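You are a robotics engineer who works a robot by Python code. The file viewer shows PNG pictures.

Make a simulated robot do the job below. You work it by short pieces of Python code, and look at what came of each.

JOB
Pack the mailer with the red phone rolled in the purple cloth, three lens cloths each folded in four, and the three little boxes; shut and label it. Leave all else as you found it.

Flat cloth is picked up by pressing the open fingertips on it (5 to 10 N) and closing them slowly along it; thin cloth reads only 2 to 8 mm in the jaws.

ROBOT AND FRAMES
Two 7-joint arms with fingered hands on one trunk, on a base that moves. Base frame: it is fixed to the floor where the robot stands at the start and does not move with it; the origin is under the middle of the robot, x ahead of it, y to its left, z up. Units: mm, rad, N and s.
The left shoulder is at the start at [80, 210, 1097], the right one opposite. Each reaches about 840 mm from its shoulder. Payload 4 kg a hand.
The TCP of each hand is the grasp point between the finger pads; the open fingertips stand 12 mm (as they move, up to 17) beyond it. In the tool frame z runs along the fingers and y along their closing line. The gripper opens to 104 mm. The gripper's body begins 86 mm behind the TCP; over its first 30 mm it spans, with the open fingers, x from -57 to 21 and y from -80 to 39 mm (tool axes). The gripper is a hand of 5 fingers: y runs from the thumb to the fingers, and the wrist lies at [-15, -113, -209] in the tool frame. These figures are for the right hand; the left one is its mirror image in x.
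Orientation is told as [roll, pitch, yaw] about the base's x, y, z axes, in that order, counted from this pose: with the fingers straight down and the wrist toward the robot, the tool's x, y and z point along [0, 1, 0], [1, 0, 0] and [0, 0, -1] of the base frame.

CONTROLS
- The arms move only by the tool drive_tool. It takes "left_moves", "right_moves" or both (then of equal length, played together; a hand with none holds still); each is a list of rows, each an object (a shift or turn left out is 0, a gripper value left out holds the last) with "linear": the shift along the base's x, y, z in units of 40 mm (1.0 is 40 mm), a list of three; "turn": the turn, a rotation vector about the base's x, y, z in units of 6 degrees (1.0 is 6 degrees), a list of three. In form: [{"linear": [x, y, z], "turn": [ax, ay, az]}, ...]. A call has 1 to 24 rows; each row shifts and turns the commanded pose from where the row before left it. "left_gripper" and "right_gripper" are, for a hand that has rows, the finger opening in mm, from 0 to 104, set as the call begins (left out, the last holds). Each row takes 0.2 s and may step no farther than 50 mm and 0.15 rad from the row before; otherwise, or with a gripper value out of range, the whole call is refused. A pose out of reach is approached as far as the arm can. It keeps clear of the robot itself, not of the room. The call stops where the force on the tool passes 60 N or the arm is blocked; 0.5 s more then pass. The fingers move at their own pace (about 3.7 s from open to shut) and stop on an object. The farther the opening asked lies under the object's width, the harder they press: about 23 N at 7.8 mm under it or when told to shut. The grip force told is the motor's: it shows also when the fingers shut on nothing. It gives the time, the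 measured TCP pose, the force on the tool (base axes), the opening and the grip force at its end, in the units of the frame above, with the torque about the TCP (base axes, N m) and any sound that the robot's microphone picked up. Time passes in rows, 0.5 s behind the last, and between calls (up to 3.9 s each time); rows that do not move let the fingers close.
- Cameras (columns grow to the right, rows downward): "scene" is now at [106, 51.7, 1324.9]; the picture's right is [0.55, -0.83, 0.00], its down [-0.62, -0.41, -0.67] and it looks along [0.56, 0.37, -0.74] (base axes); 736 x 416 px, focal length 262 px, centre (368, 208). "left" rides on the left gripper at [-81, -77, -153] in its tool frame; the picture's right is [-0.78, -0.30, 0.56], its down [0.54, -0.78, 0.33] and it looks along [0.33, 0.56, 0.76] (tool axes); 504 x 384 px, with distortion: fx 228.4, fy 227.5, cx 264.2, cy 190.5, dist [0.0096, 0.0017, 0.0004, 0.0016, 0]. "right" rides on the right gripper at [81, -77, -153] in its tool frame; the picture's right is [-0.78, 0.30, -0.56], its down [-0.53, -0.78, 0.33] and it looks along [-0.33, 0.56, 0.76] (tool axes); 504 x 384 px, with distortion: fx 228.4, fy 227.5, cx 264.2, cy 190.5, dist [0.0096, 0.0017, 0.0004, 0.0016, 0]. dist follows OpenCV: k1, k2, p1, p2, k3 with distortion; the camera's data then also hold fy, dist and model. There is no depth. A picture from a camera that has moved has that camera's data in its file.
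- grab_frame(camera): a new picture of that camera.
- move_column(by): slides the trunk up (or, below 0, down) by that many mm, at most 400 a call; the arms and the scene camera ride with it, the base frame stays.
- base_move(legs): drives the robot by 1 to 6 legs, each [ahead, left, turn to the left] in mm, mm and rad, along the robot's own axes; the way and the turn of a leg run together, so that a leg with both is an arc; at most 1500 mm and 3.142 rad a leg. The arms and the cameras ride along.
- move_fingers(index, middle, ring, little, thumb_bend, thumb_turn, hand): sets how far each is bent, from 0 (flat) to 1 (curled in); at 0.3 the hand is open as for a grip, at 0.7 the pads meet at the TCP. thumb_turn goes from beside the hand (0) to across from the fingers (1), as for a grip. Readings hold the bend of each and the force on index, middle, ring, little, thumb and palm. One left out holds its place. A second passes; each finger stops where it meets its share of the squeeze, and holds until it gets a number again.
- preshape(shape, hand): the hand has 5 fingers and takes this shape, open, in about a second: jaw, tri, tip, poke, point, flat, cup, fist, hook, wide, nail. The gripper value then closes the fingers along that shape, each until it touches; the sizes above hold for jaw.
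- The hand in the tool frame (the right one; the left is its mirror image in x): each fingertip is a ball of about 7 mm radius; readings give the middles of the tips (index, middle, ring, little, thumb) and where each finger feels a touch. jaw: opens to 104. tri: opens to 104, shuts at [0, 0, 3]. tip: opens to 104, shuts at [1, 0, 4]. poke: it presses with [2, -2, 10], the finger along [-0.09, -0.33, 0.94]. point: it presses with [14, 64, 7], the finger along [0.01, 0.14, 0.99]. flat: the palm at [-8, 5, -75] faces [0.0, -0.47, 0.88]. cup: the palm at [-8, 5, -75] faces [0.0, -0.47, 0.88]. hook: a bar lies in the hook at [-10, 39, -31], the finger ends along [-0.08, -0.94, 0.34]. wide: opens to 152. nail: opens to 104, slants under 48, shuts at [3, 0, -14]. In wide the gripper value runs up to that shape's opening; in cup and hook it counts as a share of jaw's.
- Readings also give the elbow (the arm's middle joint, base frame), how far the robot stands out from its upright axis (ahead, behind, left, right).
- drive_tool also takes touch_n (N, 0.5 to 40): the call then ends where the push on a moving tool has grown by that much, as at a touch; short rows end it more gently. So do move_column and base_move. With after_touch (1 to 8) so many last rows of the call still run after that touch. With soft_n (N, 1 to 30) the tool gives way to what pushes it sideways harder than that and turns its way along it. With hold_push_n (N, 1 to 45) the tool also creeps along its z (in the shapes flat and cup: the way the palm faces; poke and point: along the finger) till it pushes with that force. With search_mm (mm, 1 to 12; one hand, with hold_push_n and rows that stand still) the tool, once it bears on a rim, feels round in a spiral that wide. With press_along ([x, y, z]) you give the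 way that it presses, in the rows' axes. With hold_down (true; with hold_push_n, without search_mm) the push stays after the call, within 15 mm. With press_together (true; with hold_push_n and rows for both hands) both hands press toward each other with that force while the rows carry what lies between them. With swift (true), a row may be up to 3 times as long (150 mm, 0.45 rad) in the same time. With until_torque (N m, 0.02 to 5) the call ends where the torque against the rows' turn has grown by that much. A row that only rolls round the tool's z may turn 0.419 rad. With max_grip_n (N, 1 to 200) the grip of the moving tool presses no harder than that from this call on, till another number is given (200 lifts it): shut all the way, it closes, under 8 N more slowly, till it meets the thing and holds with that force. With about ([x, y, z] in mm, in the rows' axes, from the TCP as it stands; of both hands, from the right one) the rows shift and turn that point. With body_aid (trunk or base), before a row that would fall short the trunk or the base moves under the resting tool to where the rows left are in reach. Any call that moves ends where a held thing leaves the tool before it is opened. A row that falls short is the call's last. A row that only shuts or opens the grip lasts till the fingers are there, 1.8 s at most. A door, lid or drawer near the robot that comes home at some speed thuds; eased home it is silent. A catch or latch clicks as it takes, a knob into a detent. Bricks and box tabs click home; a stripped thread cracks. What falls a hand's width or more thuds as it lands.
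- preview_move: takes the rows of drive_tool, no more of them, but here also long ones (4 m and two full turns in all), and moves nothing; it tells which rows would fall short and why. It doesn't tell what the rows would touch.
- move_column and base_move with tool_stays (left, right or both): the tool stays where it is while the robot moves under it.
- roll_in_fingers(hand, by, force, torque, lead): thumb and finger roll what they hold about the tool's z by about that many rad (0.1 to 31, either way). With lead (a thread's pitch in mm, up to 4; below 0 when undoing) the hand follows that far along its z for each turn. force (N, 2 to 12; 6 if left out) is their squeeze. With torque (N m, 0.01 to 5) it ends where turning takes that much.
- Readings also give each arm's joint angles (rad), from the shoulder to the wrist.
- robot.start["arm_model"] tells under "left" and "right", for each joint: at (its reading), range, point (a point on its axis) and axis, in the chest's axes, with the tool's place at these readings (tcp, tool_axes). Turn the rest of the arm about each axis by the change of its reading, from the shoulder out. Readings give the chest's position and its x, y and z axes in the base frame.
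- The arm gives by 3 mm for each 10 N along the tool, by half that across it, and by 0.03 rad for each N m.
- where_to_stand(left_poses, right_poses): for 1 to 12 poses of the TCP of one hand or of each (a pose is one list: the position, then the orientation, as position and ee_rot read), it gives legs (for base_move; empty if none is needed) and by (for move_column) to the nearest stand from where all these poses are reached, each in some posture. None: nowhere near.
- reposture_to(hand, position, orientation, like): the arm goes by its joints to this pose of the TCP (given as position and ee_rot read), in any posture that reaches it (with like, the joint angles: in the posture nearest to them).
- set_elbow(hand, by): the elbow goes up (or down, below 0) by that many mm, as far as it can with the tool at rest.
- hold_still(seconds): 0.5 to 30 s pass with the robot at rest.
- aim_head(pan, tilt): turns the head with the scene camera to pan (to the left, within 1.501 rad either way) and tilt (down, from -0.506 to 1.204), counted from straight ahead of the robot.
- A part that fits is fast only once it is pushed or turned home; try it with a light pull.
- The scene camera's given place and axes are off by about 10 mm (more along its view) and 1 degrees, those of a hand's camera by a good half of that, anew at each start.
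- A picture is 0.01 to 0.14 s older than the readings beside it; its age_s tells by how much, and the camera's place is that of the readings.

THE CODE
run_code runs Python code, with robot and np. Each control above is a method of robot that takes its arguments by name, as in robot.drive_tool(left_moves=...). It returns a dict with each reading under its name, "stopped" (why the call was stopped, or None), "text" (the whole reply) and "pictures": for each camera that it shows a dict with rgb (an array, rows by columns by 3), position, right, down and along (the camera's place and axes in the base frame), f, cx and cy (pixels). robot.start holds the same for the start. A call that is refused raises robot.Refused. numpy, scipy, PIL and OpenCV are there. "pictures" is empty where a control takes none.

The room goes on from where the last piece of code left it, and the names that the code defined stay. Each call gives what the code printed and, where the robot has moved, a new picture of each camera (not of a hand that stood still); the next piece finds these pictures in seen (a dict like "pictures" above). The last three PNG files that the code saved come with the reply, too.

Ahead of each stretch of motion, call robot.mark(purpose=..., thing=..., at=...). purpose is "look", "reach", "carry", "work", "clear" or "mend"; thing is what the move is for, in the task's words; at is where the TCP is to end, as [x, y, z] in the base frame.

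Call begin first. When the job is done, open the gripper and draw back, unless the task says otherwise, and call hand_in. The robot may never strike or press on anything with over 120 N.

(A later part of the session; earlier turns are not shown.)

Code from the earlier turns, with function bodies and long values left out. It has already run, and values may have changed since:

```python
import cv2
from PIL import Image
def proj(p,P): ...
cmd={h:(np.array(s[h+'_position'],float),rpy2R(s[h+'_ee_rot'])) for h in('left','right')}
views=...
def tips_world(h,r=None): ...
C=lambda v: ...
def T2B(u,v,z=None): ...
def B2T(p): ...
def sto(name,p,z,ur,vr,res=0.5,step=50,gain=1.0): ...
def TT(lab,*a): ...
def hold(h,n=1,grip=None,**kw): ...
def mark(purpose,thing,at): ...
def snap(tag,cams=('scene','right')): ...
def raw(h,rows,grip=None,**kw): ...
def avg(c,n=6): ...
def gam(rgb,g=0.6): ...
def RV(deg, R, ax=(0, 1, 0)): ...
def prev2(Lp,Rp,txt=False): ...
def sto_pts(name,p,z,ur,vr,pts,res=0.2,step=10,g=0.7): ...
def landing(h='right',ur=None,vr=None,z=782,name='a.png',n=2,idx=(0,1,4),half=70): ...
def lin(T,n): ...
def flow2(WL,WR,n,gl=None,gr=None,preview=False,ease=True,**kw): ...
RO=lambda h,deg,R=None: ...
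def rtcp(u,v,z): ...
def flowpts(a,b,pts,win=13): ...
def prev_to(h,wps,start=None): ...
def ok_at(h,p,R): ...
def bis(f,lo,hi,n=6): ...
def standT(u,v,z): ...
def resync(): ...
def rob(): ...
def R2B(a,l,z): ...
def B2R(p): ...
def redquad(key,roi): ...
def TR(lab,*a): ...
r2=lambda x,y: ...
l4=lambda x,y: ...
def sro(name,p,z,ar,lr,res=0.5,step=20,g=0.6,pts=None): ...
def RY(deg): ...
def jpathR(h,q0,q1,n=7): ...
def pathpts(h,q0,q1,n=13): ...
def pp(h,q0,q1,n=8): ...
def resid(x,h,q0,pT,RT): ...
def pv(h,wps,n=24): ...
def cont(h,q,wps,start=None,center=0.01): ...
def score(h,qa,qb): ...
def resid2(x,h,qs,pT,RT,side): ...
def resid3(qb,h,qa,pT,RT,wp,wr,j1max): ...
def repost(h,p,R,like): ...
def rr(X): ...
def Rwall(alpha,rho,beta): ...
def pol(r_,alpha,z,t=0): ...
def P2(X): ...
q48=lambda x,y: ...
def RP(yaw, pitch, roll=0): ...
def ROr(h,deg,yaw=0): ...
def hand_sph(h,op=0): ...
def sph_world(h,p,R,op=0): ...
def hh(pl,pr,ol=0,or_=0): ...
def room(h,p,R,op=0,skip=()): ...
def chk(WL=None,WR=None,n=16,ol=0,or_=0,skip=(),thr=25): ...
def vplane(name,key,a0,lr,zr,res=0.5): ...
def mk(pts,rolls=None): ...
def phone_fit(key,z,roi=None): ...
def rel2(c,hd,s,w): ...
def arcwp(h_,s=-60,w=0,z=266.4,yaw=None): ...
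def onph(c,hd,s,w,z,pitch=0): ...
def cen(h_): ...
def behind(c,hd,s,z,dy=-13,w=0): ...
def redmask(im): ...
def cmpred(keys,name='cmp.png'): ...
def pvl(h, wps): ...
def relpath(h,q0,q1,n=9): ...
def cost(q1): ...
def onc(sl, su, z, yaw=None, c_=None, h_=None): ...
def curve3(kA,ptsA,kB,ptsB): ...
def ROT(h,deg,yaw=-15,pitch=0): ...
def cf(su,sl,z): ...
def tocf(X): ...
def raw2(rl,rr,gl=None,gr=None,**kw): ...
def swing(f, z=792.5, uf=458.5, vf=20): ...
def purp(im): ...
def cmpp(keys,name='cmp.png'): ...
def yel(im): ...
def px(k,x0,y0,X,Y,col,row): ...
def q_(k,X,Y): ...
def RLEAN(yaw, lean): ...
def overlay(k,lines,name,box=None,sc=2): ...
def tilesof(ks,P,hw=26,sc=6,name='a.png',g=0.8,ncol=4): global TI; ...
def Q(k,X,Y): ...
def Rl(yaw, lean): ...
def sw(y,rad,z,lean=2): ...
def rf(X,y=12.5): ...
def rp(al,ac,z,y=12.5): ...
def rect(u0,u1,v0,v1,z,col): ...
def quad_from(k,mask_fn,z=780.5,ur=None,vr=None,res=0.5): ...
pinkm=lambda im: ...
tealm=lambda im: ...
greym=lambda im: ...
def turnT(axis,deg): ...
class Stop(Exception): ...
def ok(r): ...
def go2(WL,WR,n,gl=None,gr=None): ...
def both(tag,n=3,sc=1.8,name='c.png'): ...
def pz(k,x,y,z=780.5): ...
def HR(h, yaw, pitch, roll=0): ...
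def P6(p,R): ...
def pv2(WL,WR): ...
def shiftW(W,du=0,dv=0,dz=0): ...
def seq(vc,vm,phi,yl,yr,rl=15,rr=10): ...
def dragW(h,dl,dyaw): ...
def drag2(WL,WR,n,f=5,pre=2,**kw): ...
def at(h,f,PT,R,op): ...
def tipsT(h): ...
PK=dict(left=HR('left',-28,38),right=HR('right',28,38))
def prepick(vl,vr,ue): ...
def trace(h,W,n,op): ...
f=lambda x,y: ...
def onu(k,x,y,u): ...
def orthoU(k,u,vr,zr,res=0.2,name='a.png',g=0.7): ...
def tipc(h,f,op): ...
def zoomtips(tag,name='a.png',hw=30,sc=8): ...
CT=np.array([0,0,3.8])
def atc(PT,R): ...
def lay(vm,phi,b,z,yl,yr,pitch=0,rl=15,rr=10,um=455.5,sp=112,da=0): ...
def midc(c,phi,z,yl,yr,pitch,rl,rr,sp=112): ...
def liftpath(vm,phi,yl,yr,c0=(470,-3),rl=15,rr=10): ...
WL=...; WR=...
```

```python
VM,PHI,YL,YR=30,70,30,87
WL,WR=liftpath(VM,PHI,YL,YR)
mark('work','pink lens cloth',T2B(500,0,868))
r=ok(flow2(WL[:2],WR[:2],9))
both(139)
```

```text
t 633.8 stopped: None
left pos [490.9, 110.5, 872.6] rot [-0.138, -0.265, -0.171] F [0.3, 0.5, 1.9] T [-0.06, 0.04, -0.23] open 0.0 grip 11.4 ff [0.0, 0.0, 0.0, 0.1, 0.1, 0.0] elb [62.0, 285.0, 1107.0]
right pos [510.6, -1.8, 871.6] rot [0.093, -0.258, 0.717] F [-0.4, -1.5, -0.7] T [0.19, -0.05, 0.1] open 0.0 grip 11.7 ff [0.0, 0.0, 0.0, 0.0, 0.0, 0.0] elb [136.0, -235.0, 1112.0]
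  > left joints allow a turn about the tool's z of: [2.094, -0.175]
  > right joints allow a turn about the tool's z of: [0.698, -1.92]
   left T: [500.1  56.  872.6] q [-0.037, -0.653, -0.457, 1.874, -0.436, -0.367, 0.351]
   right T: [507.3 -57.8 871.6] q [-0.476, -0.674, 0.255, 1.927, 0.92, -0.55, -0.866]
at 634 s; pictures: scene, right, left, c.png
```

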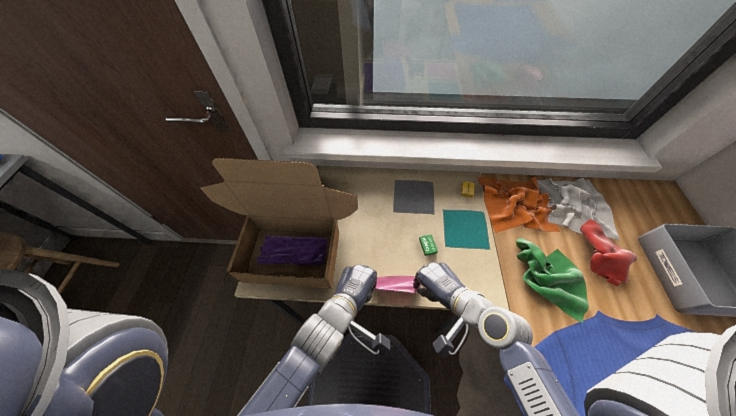

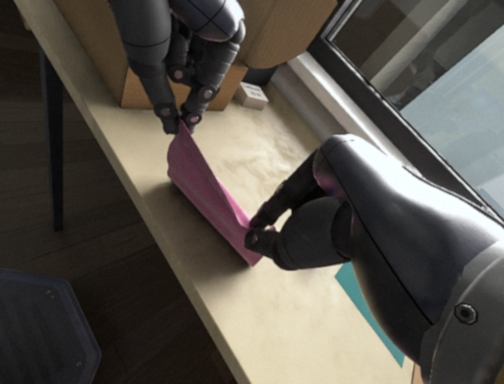

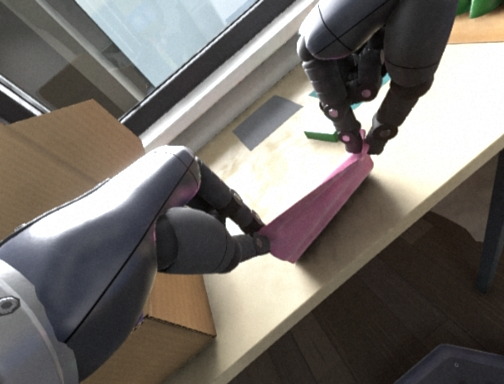

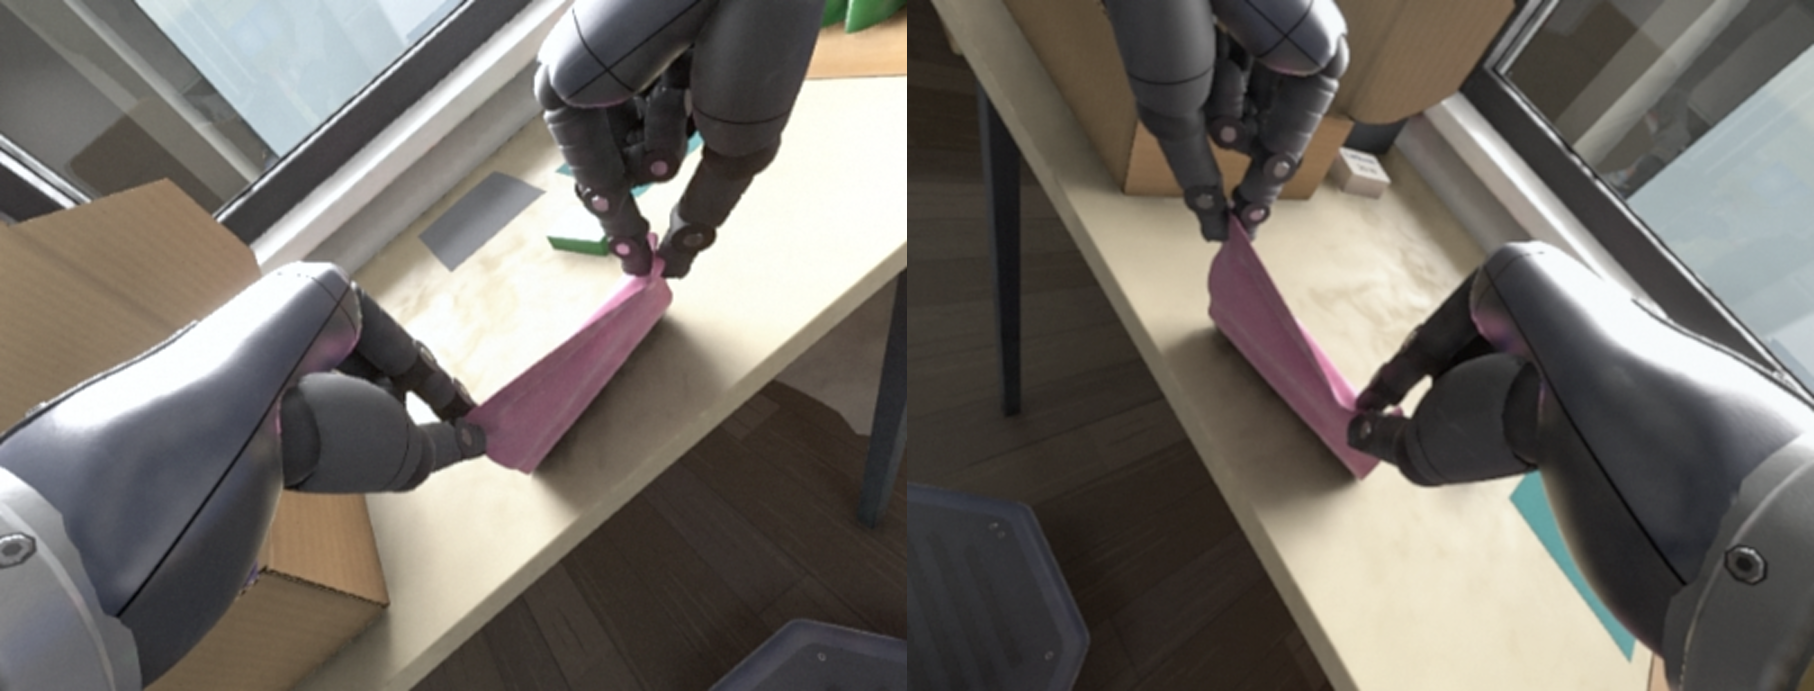

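```python
def laypath(vm,phi,yl,yr,pts,**k):
    W=[lay(vm,phi,b,z,yl,yr,pt,**k) for b,z,pt in pts]; return [w[0] for w in W],[w[1] for w in W]
WL,WR=liftpath(VM,PHI,YL,YR); WL=WL[2:3];WR=WR[2:3]
a,b=laypath(VM,PHI,YL,YR,[(56,921,0)]); WL+=a; WR+=b
a2,b2=laypath(VM,PHI,YL,YR,[(40,902,0),(-5,868,3),(-50,830,5)])
chk(WL+a2,WR+b2,24); g=flow2(WL+a2,WR+b2,24,preview=True)
if g:
    r=ok(flow2(WL,WR,10))
    if not r['stopped']: r=ok(flow2(a2,b2,10))
    both(140)
```

```text
hand-hand min (37, 25, 25) row 12 | tcp dist [114, 114, 115, 115, 114, 111, 109, 110, 114, 114, 114, 114, 114]
   left {}
   right {}
max step 22 mm 0.061 rad: every row is in reach
t 637.2 stopped: None
left pos [475.4, 132.9, 925.2] rot [-0.26, 0.0, 0.633] F [0.5, 1.3, 0.5] T [-0.25, -0.25, -0.3] open 0.0 grip 11.6 ff [0.1, 0.0, 0.0, 0.0, 0.1, 0.0] elb [51.0, 192.0, 1142.0]
right pos [584.8, 104.7, 923.8] rot [0.173, 0.005, 1.63] F [-0.8, -1.4, 0.6] T [0.17, 0.0, 0.1] open 0.0 grip 12.4 ff [0.0, 0.0, 0.0, 0.0, 0.0, 0.0] elb [358.0, -62.0, 1045.0]
  > left joints allow a turn about the tool's z of: [2.793, 0.0]
  > right joints allow a turn about the tool's z of: [2.618, -2.443]
   left T: [487.1  79.9 925.2] q [0.4, -0.834, -0.904, 2.028, -1.087, -0.906, 1.183]
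   right T: [592.8  39.9 923.8] q [-0.658, 0.33, 0.545, 1.504, 0.503, -1.784, -1.21]
t 639.8 stopped: None
left pos [450.0, 29.2, 834.7] rot [-0.26, -0.087, 0.655] F [2.3, 0.1, 0.9] T [0.07, 0.28, -0.14] open 0.0 grip 12.3 ff [0.0, 0.0, 0.0, 0.1, 0.0, 0.1] elb [102.0, 217.0, 1090.0]
right pos [559.8, 1.2, 833.4] rot [0.171, -0.079, 1.62] F [-1.0, -1.3, -0.4] T [0.15, 0.15, 0.04] open 0.0 grip 11.7 ff [0.1, 0.1, 0.0, 0.0, 0.0, 0.1] elb [315.0, -105.0, 1035.0]
  > left joints allow a turn about the tool's z of: [4.538, 0.0]
  > right joints allow a turn about the tool's z of: [3.142, -0.698]
   left T: [450.5 -20.4 834.7] q [0.438, -0.595, -1.271, 1.433, -1.403, -1.114, 1.888]
   right T: [556.6 -60.2 833.4] q [-0.489, 0.115, 0.672, 1.389, 0.634, -1.71, -1.611]
at 640 s; pictures: scene, right, left, c.png
```

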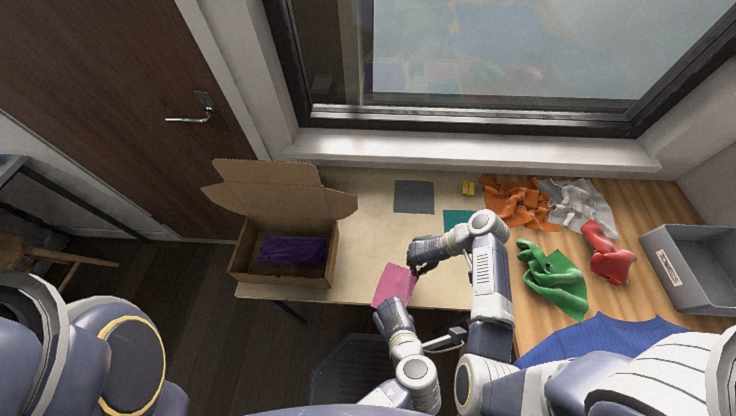

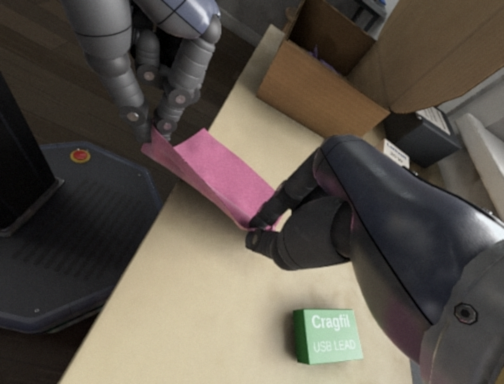

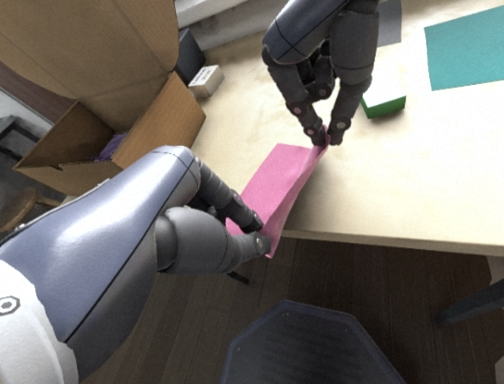

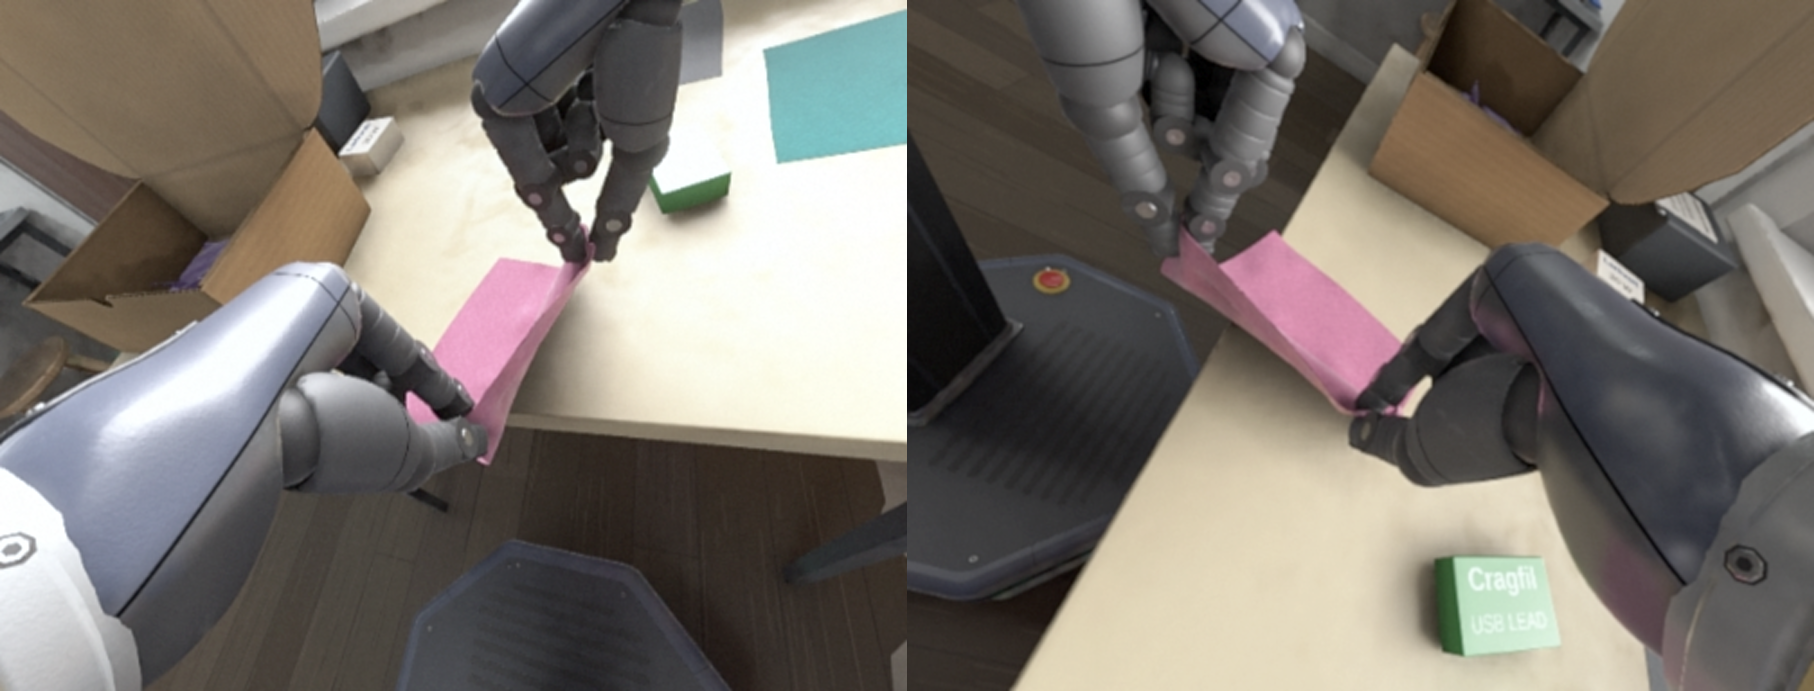

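```python
print('far corner',pz('L140',*f(500,259)))
print('near corner',pz('R140',*f(1274-907,231)),pz('L140',*f(405,393)))
TT('near corner',('L140',*f(405,393)),('R140',*f(1274-907,231)))
TT('left held corner',('L140',*f(488,464)),('R140',*f(1160-907,267)))
TT('right held corner',('L140',*f(586,226)),('R140',*f(1403-907,411)))
print([tipsT(h) for h in cmd])
sto('a.png',C('S140'),780.5,(420,640),(-110,110),0.3,20)
zoomtips(140,'b.png')
```

```text
far corner [600.6  14.9 780.5]
near corner [473.5  61.2 780.5] [485.   59.2 780.5]
near corner [476.4  43.9 799.2] [1.1, 1.1]
left held corner [440.5 -20.3 802.6] [0.2, 0.2]
right held corner [567.8 -59.2 836.2] [2.2, 2.2]
[(array([454.1, -21.3, 831.8]), array([445.4, -23.7, 830.6])), (array([553.9, -57.4, 829.5]), array([556.1, -69.7, 828.2]))]
at 640 s; pictures: a.png, b.png
```

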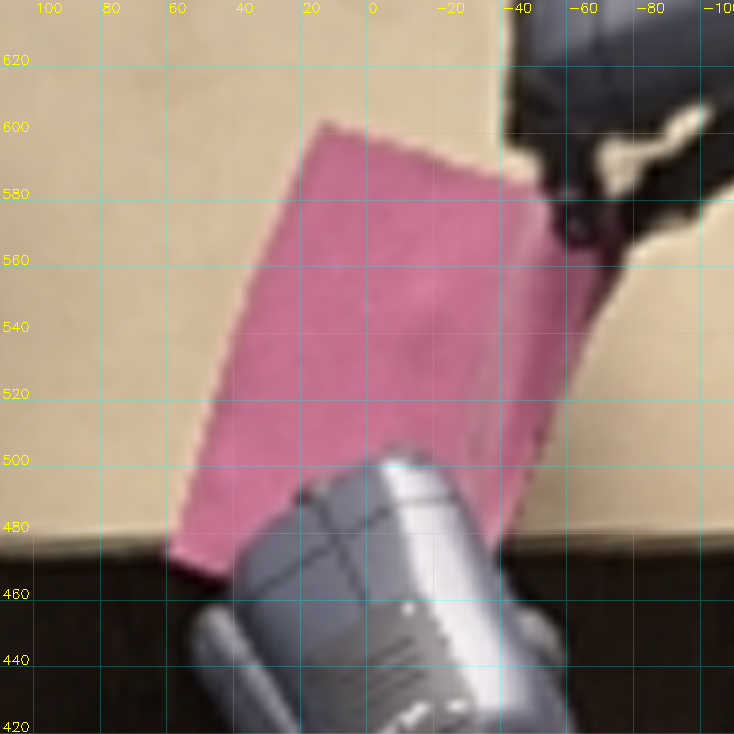

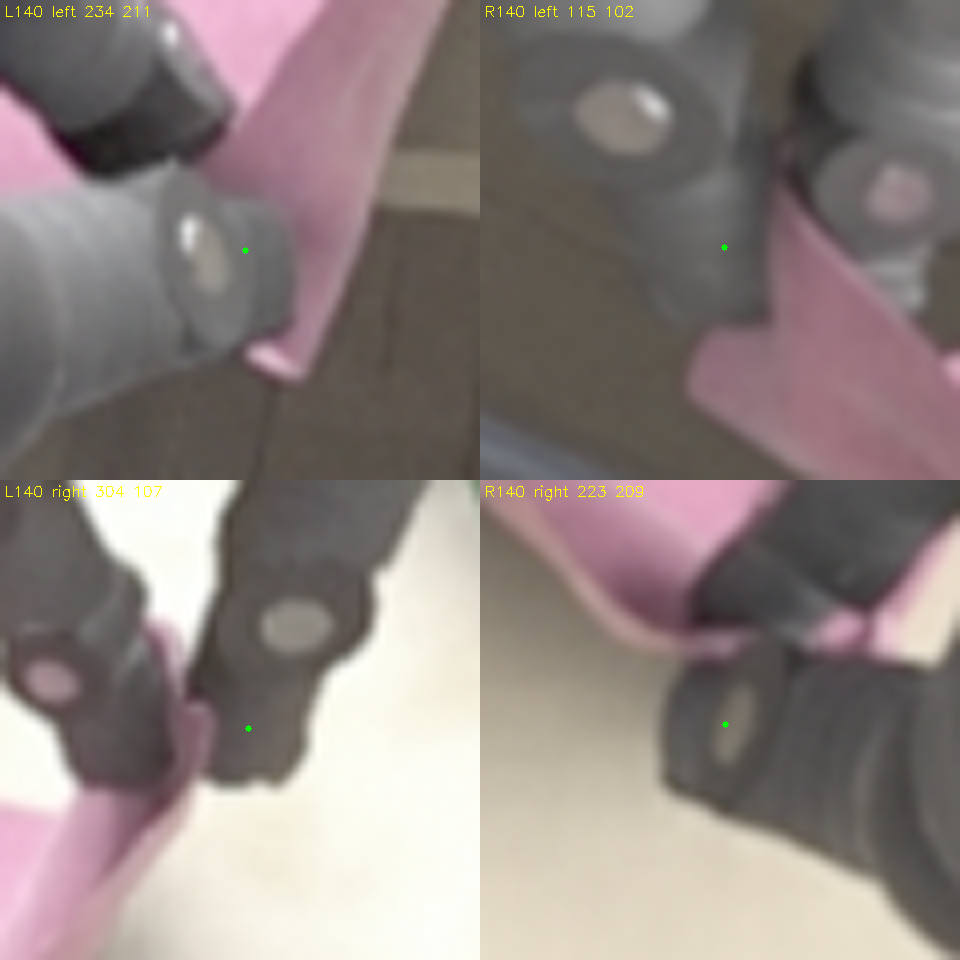

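```python
def foldpath(vm,phi,yl,yr,bf,da,um=455.5,sp=112):
    WL=[];WR=[]
    for b,z,pl_,pr_,k in [(bf-56,836,0,0,0.5),(bf-30,825,-3,-8,0.8),(bf-16,808,-5,-14,1),(bf-11,799,-5,-15,1)]:
        WL.append(lay(vm,phi,b,z,yl,yr,pl_,da=da*k,um=um,sp=sp)[0]); WR.append(lay(vm,phi,b,z,yl,yr,pr_,da=da*k,um=um,sp=sp)[1])
    return WL,WR
WL,WR=foldpath(VM,PHI,YL,YR,35,5)
chk(WL,WR,10); g=flow2(WL,WR,10,preview=True)
if g:
    mark('work','pink lens cloth',T2B(534,27,803))
    r=ok(flow2(WL,WR,10)); both(141)
    sto('a.png',C('S141'),783,(420,640),(-110,110),0.3,20)
```

```text
hand-hand min (32, 25, 25) row 9 | tcp dist [114, 114, 114, 113, 113, 113]
   left {'table': ((8, 1), 10)}
   right {'table': ((8, 1), 10)}
max step 14 mm 0.042 rad: every row is in reach
t 642.2 stopped: None
left pos [473.3, 101.1, 803.1] rot [-0.264, 0.08, 0.614] F [0.1, -0.4, 0.9] T [0.07, -0.25, -0.11] open 0.0 grip 12.2 ff [0.0, 0.0, 0.0, 0.0, 0.0, 0.0] elb [98.0, 241.0, 1086.0]
right pos [582.3, 73.1, 802.5] rot [0.18, 0.262, 1.675] F [-2.4, -1.1, 1.3] T [0.05, -0.2, 0.03] open 0.0 grip 11.5 ff [0.0, 0.0, 0.0, 0.0, 0.0, 0.1] elb [353.0, -70.0, 1043.0]
  > left joints allow a turn about the tool's z of: [1.571, -0.349]
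  > right joints allow a turn about the tool's z of: [3.316, -1.222]
   left T: [481.5  48.6 803.1] q [0.274, -0.552, -0.857, 1.607, -0.986, -0.867, 1.525]
   right T: [586.8   8.8 802.5] q [-0.644, 0.302, 0.473, 1.185, 0.274, -1.524, -1.309]
at 642 s; pictures: scene, right, left, c.png, a.png
```

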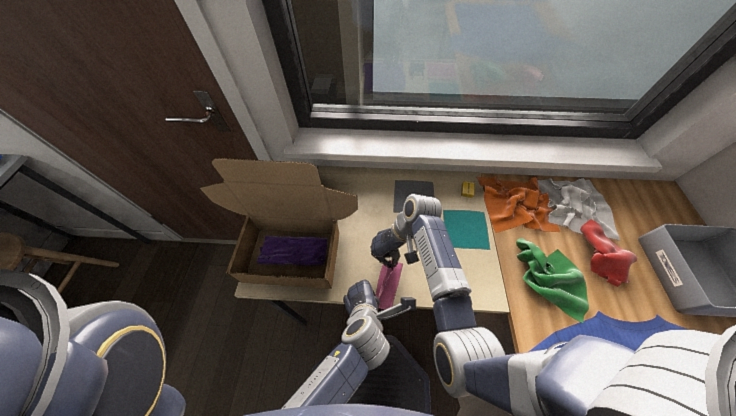

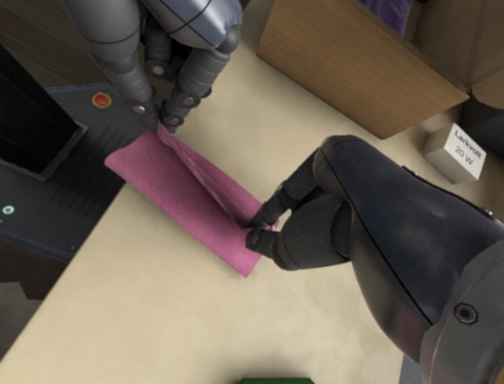

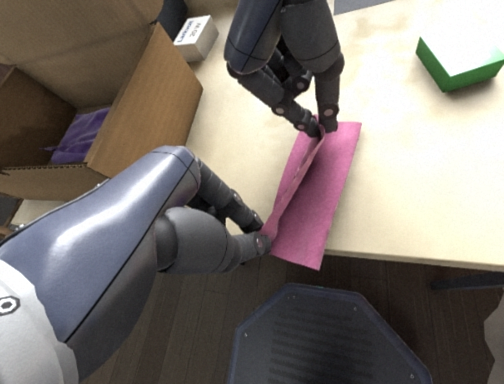

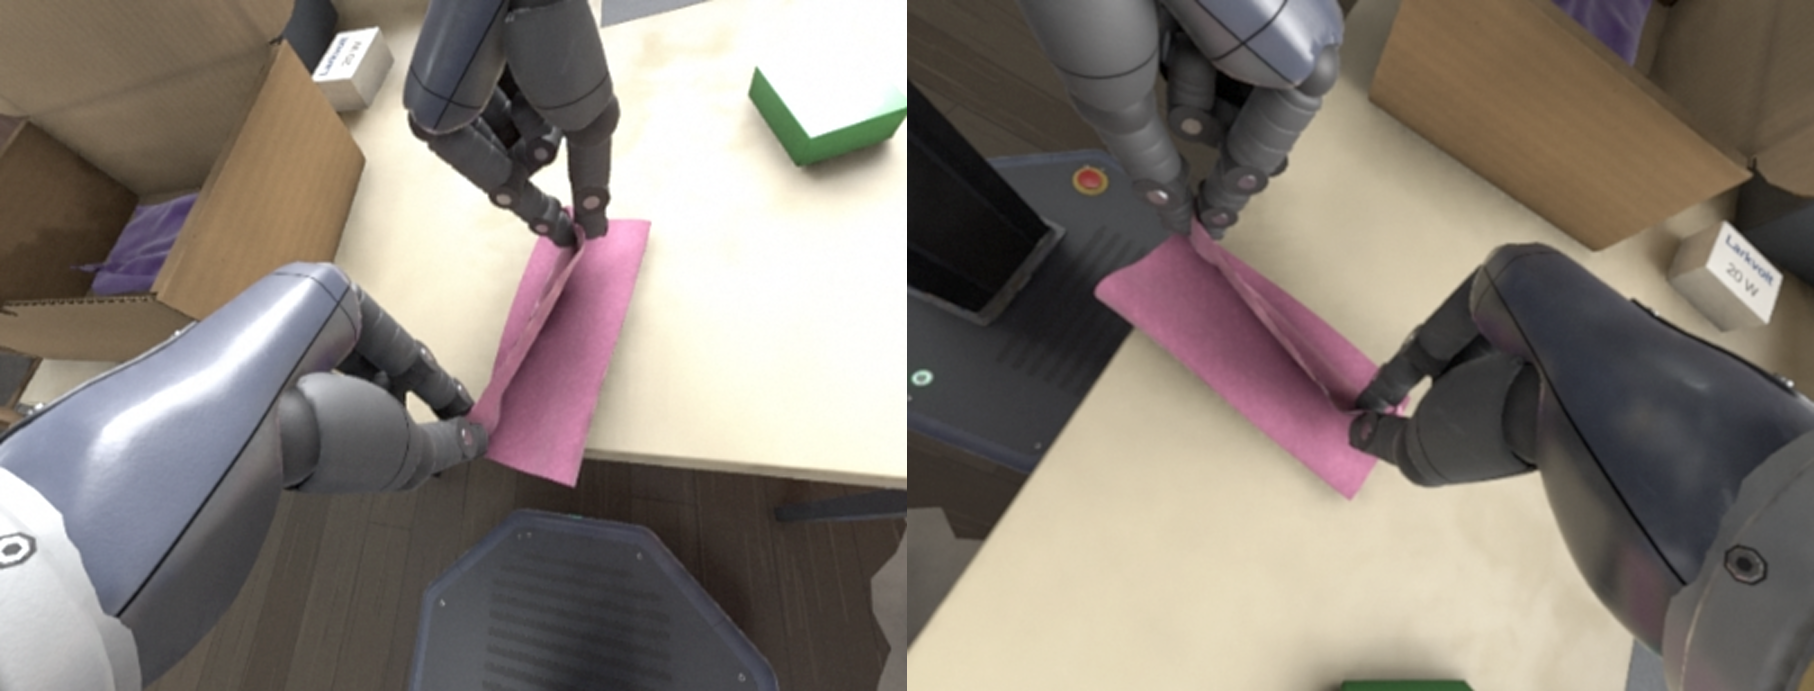

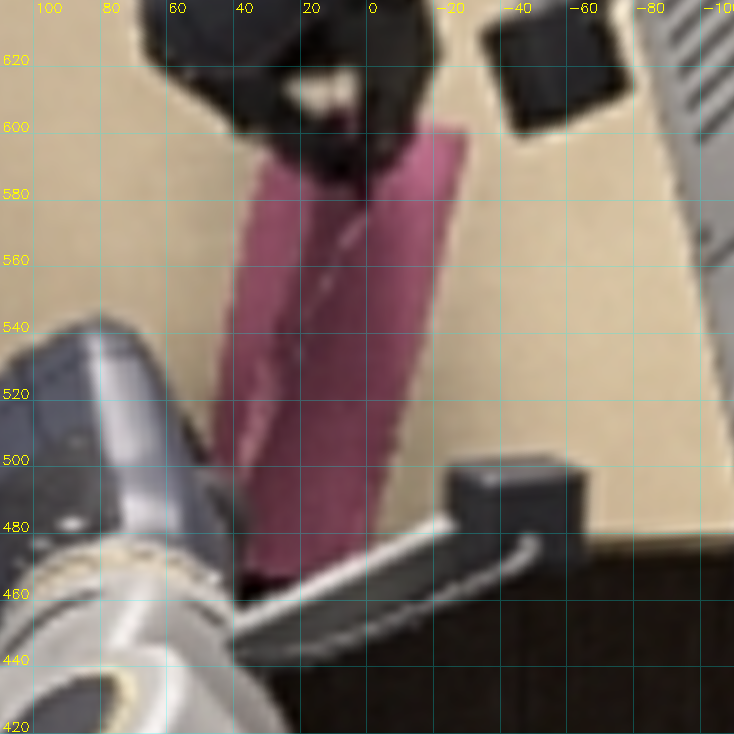

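```python
def ab(P,vm=None,phi=None,um=455.5):
    vm=VM if vm is None else vm; phi=PHI if phi is None else phi
    f_=np.radians(phi); d=np.array([np.cos(f_),np.sin(f_)]); e=np.array([np.sin(f_),-np.cos(f_)]); q=np.array(P[:2])-[um,vm]; return round(q@e,1),round(q@d,1)
A=TT('fold near',('L141',*f(574,486)),('R141',*f(1095-907,291))); B=TT('fold far',('L141',*f(649,221)),('R141',*f(1352-907,498)))
print(ab(B2T(A)),ab(B2T(B)))
for x,y in [(540,236),(520,285),(495,360)]: p=pz('L141',*f(x,y)); print(p,ab(p))
for x,y in [(1240,258),(1300,305),(1375,365)]: p=pz('R141',*f(x-907,y)); print(p,ab(p))
for h in cmd: print([ab(x) for x in tipsT(h)])
sto('a.png',C('L141'),782,(430,630),(-80,100),0.25,20); sto('b.png',C('R141'),782,(430,630),(-80,100),0.25,20)
```

```text
fold near [460.7   2.9 784.8] [0.2, 0.2]
fold far [599.2 -29.2 785. ] [0.5, 0.5]
(np.float64(14.1), np.float64(-23.7)) (np.float64(155.3), np.float64(-6.5))
[598.7  30.  780.5] (np.float64(134.5), np.float64(49.0))
[565.7  38.5 780.5] (np.float64(100.6), np.float64(45.7))
[519.8  47.3 780.5] (np.float64(54.5), np.float64(38.3))
[500.9  48.7 780.5] (np.float64(36.3), np.float64(33.1))
[536.5  42.1 780.5] (np.float64(72.0), np.float64(39.1))
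[583.9  32.9 780.5] (np.float64(119.6), np.float64(46.6))
[(np.float64(21.5), np.float64(26.1)), (np.float64(13.9), np.float64(21.2))]
[(np.float64(127.5), np.float64(25.2)), (np.float64(134.3), np.float64(15.0))]
at 642 s; pictures: a.png, b.png
```

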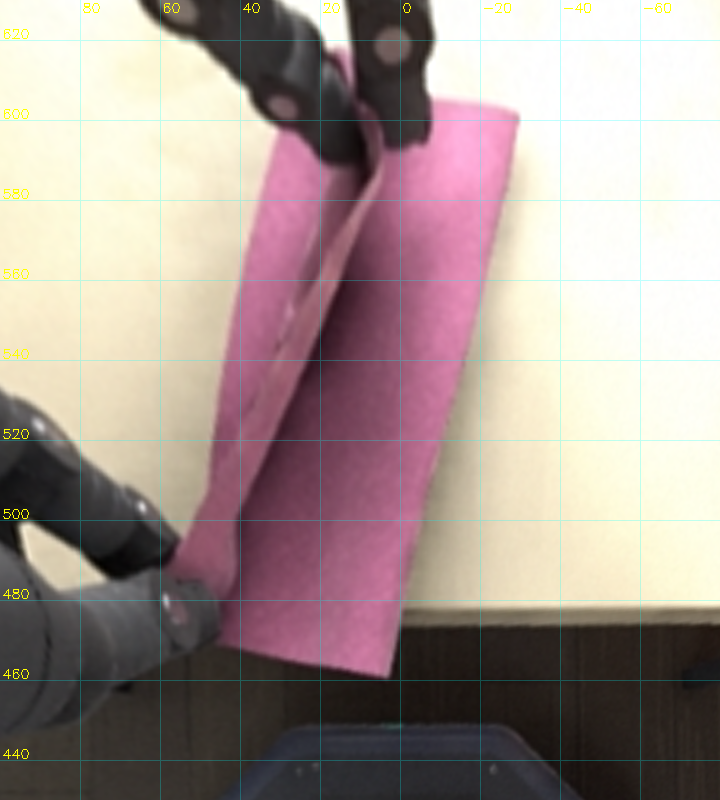

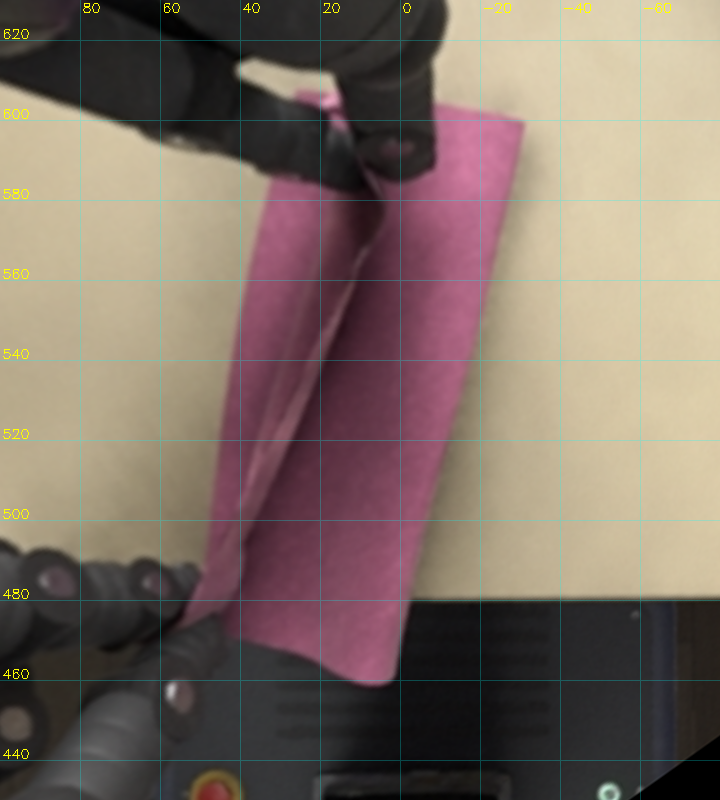

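```python
views['L141']=('left',avg('left',8)); views['R141']=('right',avg('right',8))
a=cv2.resize(gam(views['L141'][1]['rgb'],0.9)[100:280,240:380],None,fx=6,fy=6,interpolation=cv2.INTER_CUBIC)
b=cv2.resize(gam(views['R141'][1]['rgb'],0.7)[105:285,95:295],None,fx=6,fy=6,interpolation=cv2.INTER_CUBIC)
Image.fromarray(np.hstack([a,b])).save('a.png')
print(B2T(C('L141')['position']),B2T(C('R141')['position']))
```

```text
[446.1 -17.  977.1] [540.6 -23.4 978.7]
at 642 s; pictures: none, as the robot has not moved
```

View /workdir/runs/start0/a.png

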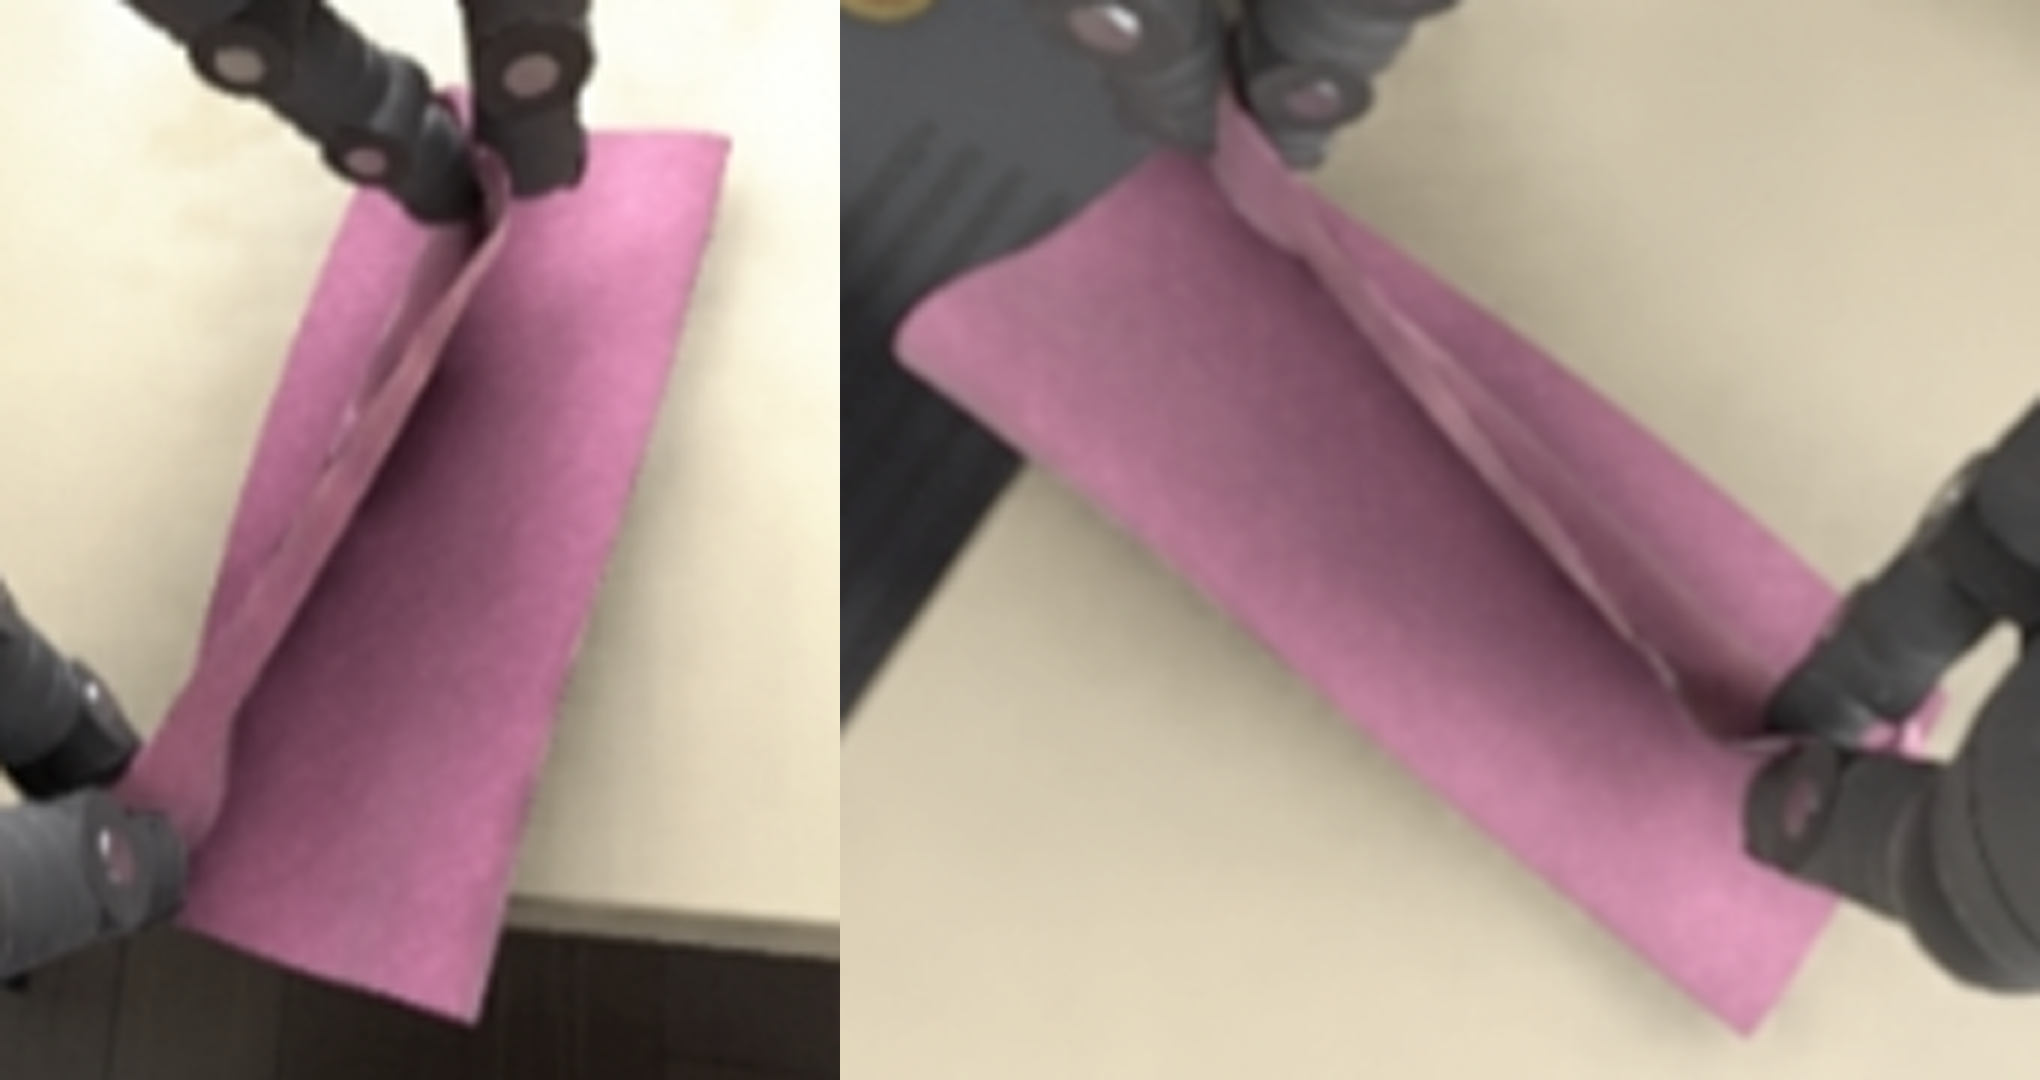

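```python
def abT(a,b,vm=None,phi=None,um=455.5):
    vm=VM if vm is None else vm; phi=PHI if phi is None else phi
    f_=np.radians(phi); d=np.array([np.cos(f_),np.sin(f_)]); e=np.array([np.sin(f_),-np.cos(f_)]); return np.array([um,vm])+a*e+b*d
WL=[atc((*abT(20,30),803),HR('left',34,-5,15)),atc((*abT(20,38),798),HR('left',37,-5,15))]
WR=[atc((*abT(131.5,38),803),HR('right',91,-15,10)),atc((*abT(131.5,52),798),HR('right',94,-15,10))]
chk(WL,WR,6); g=flow2(WL,WR,6,preview=True)
if g:
    r=ok(flow2(WL,WR,6)); both(142)
    sto('a.png',C('L142'),782,(430,630),(-80,100),0.25,20)
```

```text
hand-hand min (32, 25, 25) row 0 | tcp dist [113, 113, 113, 113]
   left {'table': ((7, 2), 6)}
   right {'table': ((7, 1), 6)}
max step 6 mm 0.026 rad: every row is in reach
t 643.8 stopped: None
left pos [477.0, 114.3, 802.3] rot [-0.262, 0.082, 0.735] F [-0.1, 0.3, -0.3] T [-0.01, -0.34, -0.08] open 0.0 grip 12.1 ff [0.0, 0.0, 0.0, 0.0, 0.0, 0.1] elb [99.0, 232.0, 1087.0]
right pos [589.5, 101.0, 801.4] rot [0.182, 0.264, 1.8] F [-2.5, -0.3, -1.1] T [-0.03, -0.14, 0.02] open 0.0 grip 12.1 ff [0.0, 0.0, 0.0, 0.0, 0.1, 0.0] elb [373.0, -52.0, 1051.0]
  > left joints allow a turn about the tool's z of: [1.745, -0.175]
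  > right joints allow a turn about the tool's z of: [1.92, -1.047]
   left T: [486.7  61.3 802.3] q [0.33, -0.559, -0.876, 1.597, -1.033, -0.913, 1.62]
   right T: [597.   35.7 801.4] q [-0.644, 0.398, 0.426, 1.059, 0.244, -1.522, -1.374]
at 644 s; pictures: scene, right, left, c.png, a.png
```

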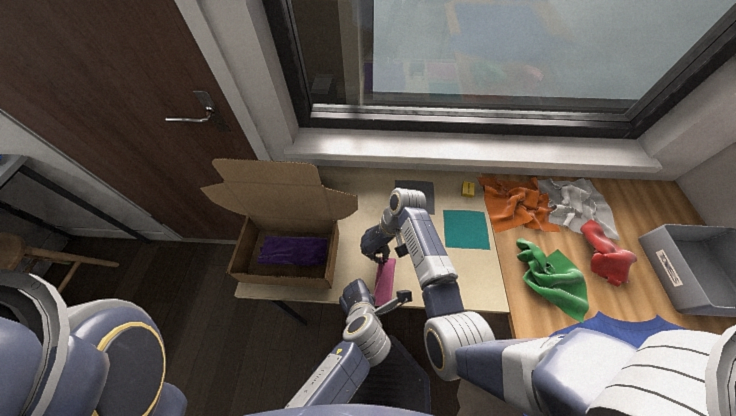

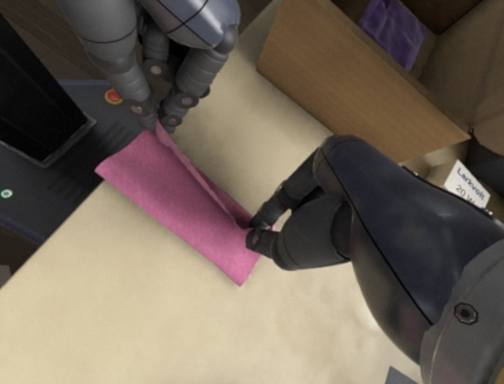

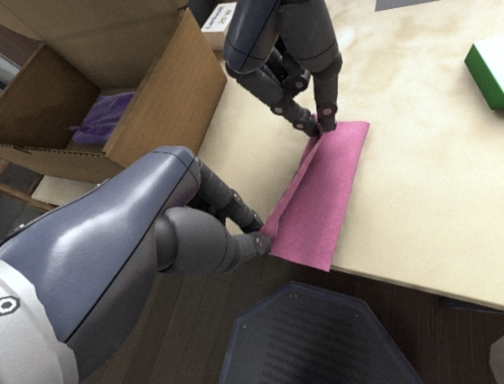

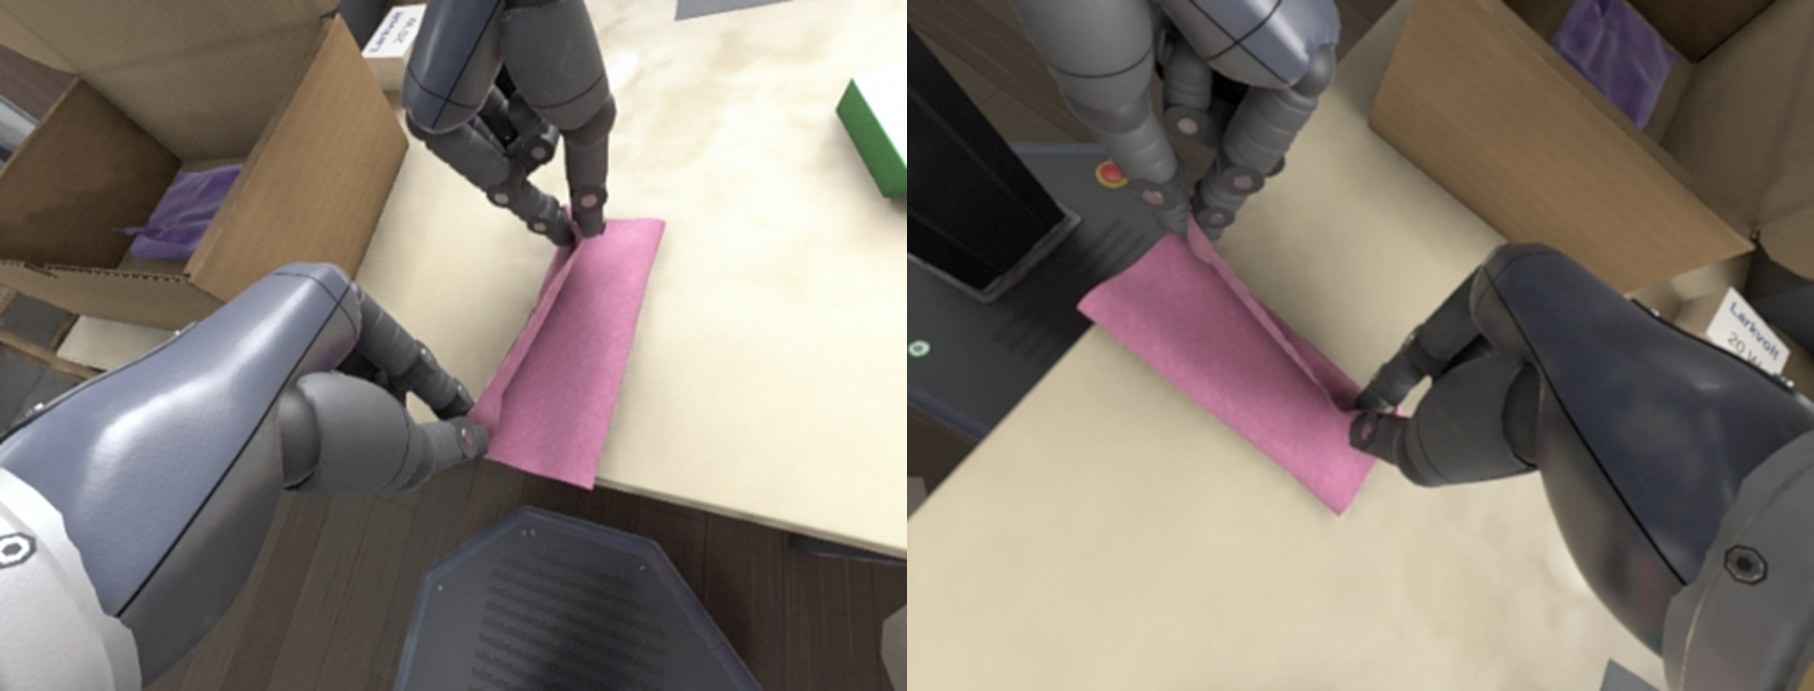

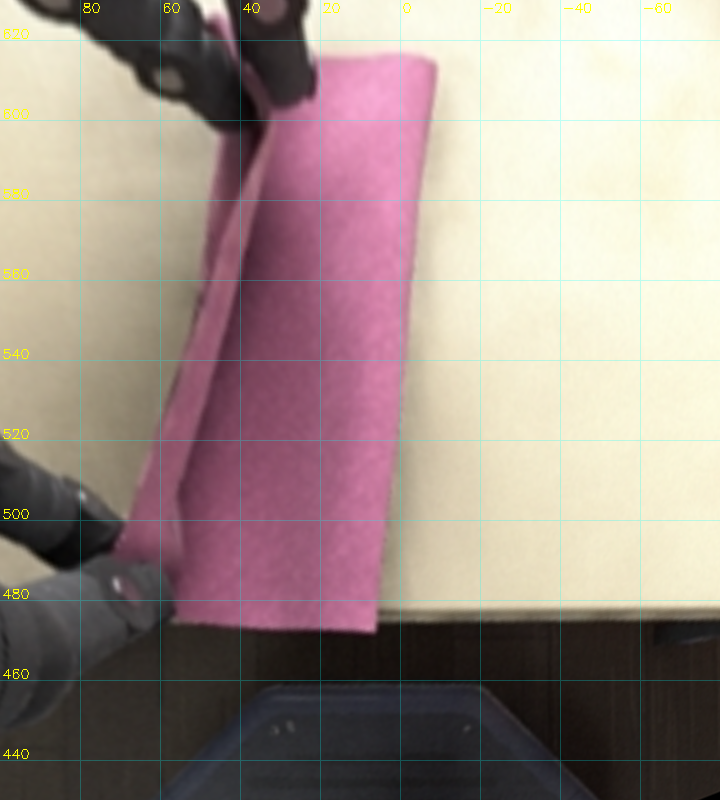

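```python
WL=[(cmd['left'][0]+T2B(-15,2,-1),cmd['left'][1])]; WR=[(cmd['right'][0]+T2B(-15,2,-1),cmd['right'][1])]
r=ok(flow2(WL,WR,4))
mark('clear','pink lens cloth',cmd['left'][0]+T2B(0,0,15))
r=hold('left',1,grip=22)
both(143)
sto('a.png',C('R143'),782,(430,630),(-60,120),0.25,20)
```

```text
t 645.0 stopped: None
left pos [462.4, 114.4, 801.7] rot [-0.262, 0.082, 0.735] F [1.0, -0.3, -0.4] T [0.06, -0.13, -0.25] open 0.0 grip 11.7 ff [0.1, 0.0, 0.1, 0.0, 0.0, 0.1] elb [88.0, 234.0, 1095.0]
right pos [574.1, 101.4, 800.6] rot [0.182, 0.262, 1.8] F [-1.1, 0.5, -0.2] T [-0.1, 0.02, 0.06] open 0.0 grip 11.4 ff [0.1, 0.0, 0.0, 0.0, 0.1, 0.1] elb [361.0, -60.0, 1047.0]
  > left joints allow a turn about the tool's z of: [1.745, -0.175]
  > right joints allow a turn about the tool's z of: [2.094, -1.047]
   left T: [472.2  63.  801.7] q [0.293, -0.599, -0.845, 1.609, -1.068, -0.895, 1.649]
   right T: [581.8  37.8 800.6] q [-0.679, 0.347, 0.421, 1.119, 0.269, -1.52, -1.344]
t 646.3 stopped: None
left pos [462.3, 114.3, 801.7] rot [-0.262, 0.082, 0.735] F [0.4, -0.2, -0.2] T [0.05, -0.12, -0.24] open 24.6 grip 0.1 ff [0.0, 0.0, 0.0, 0.0, 0.0, 0.1] elb [88.0, 234.0, 1095.0]
  > left joints allow a turn about the tool's z of: [1.745, -0.175]
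at 646 s; pictures: scene, right, left, c.png, a.png
```

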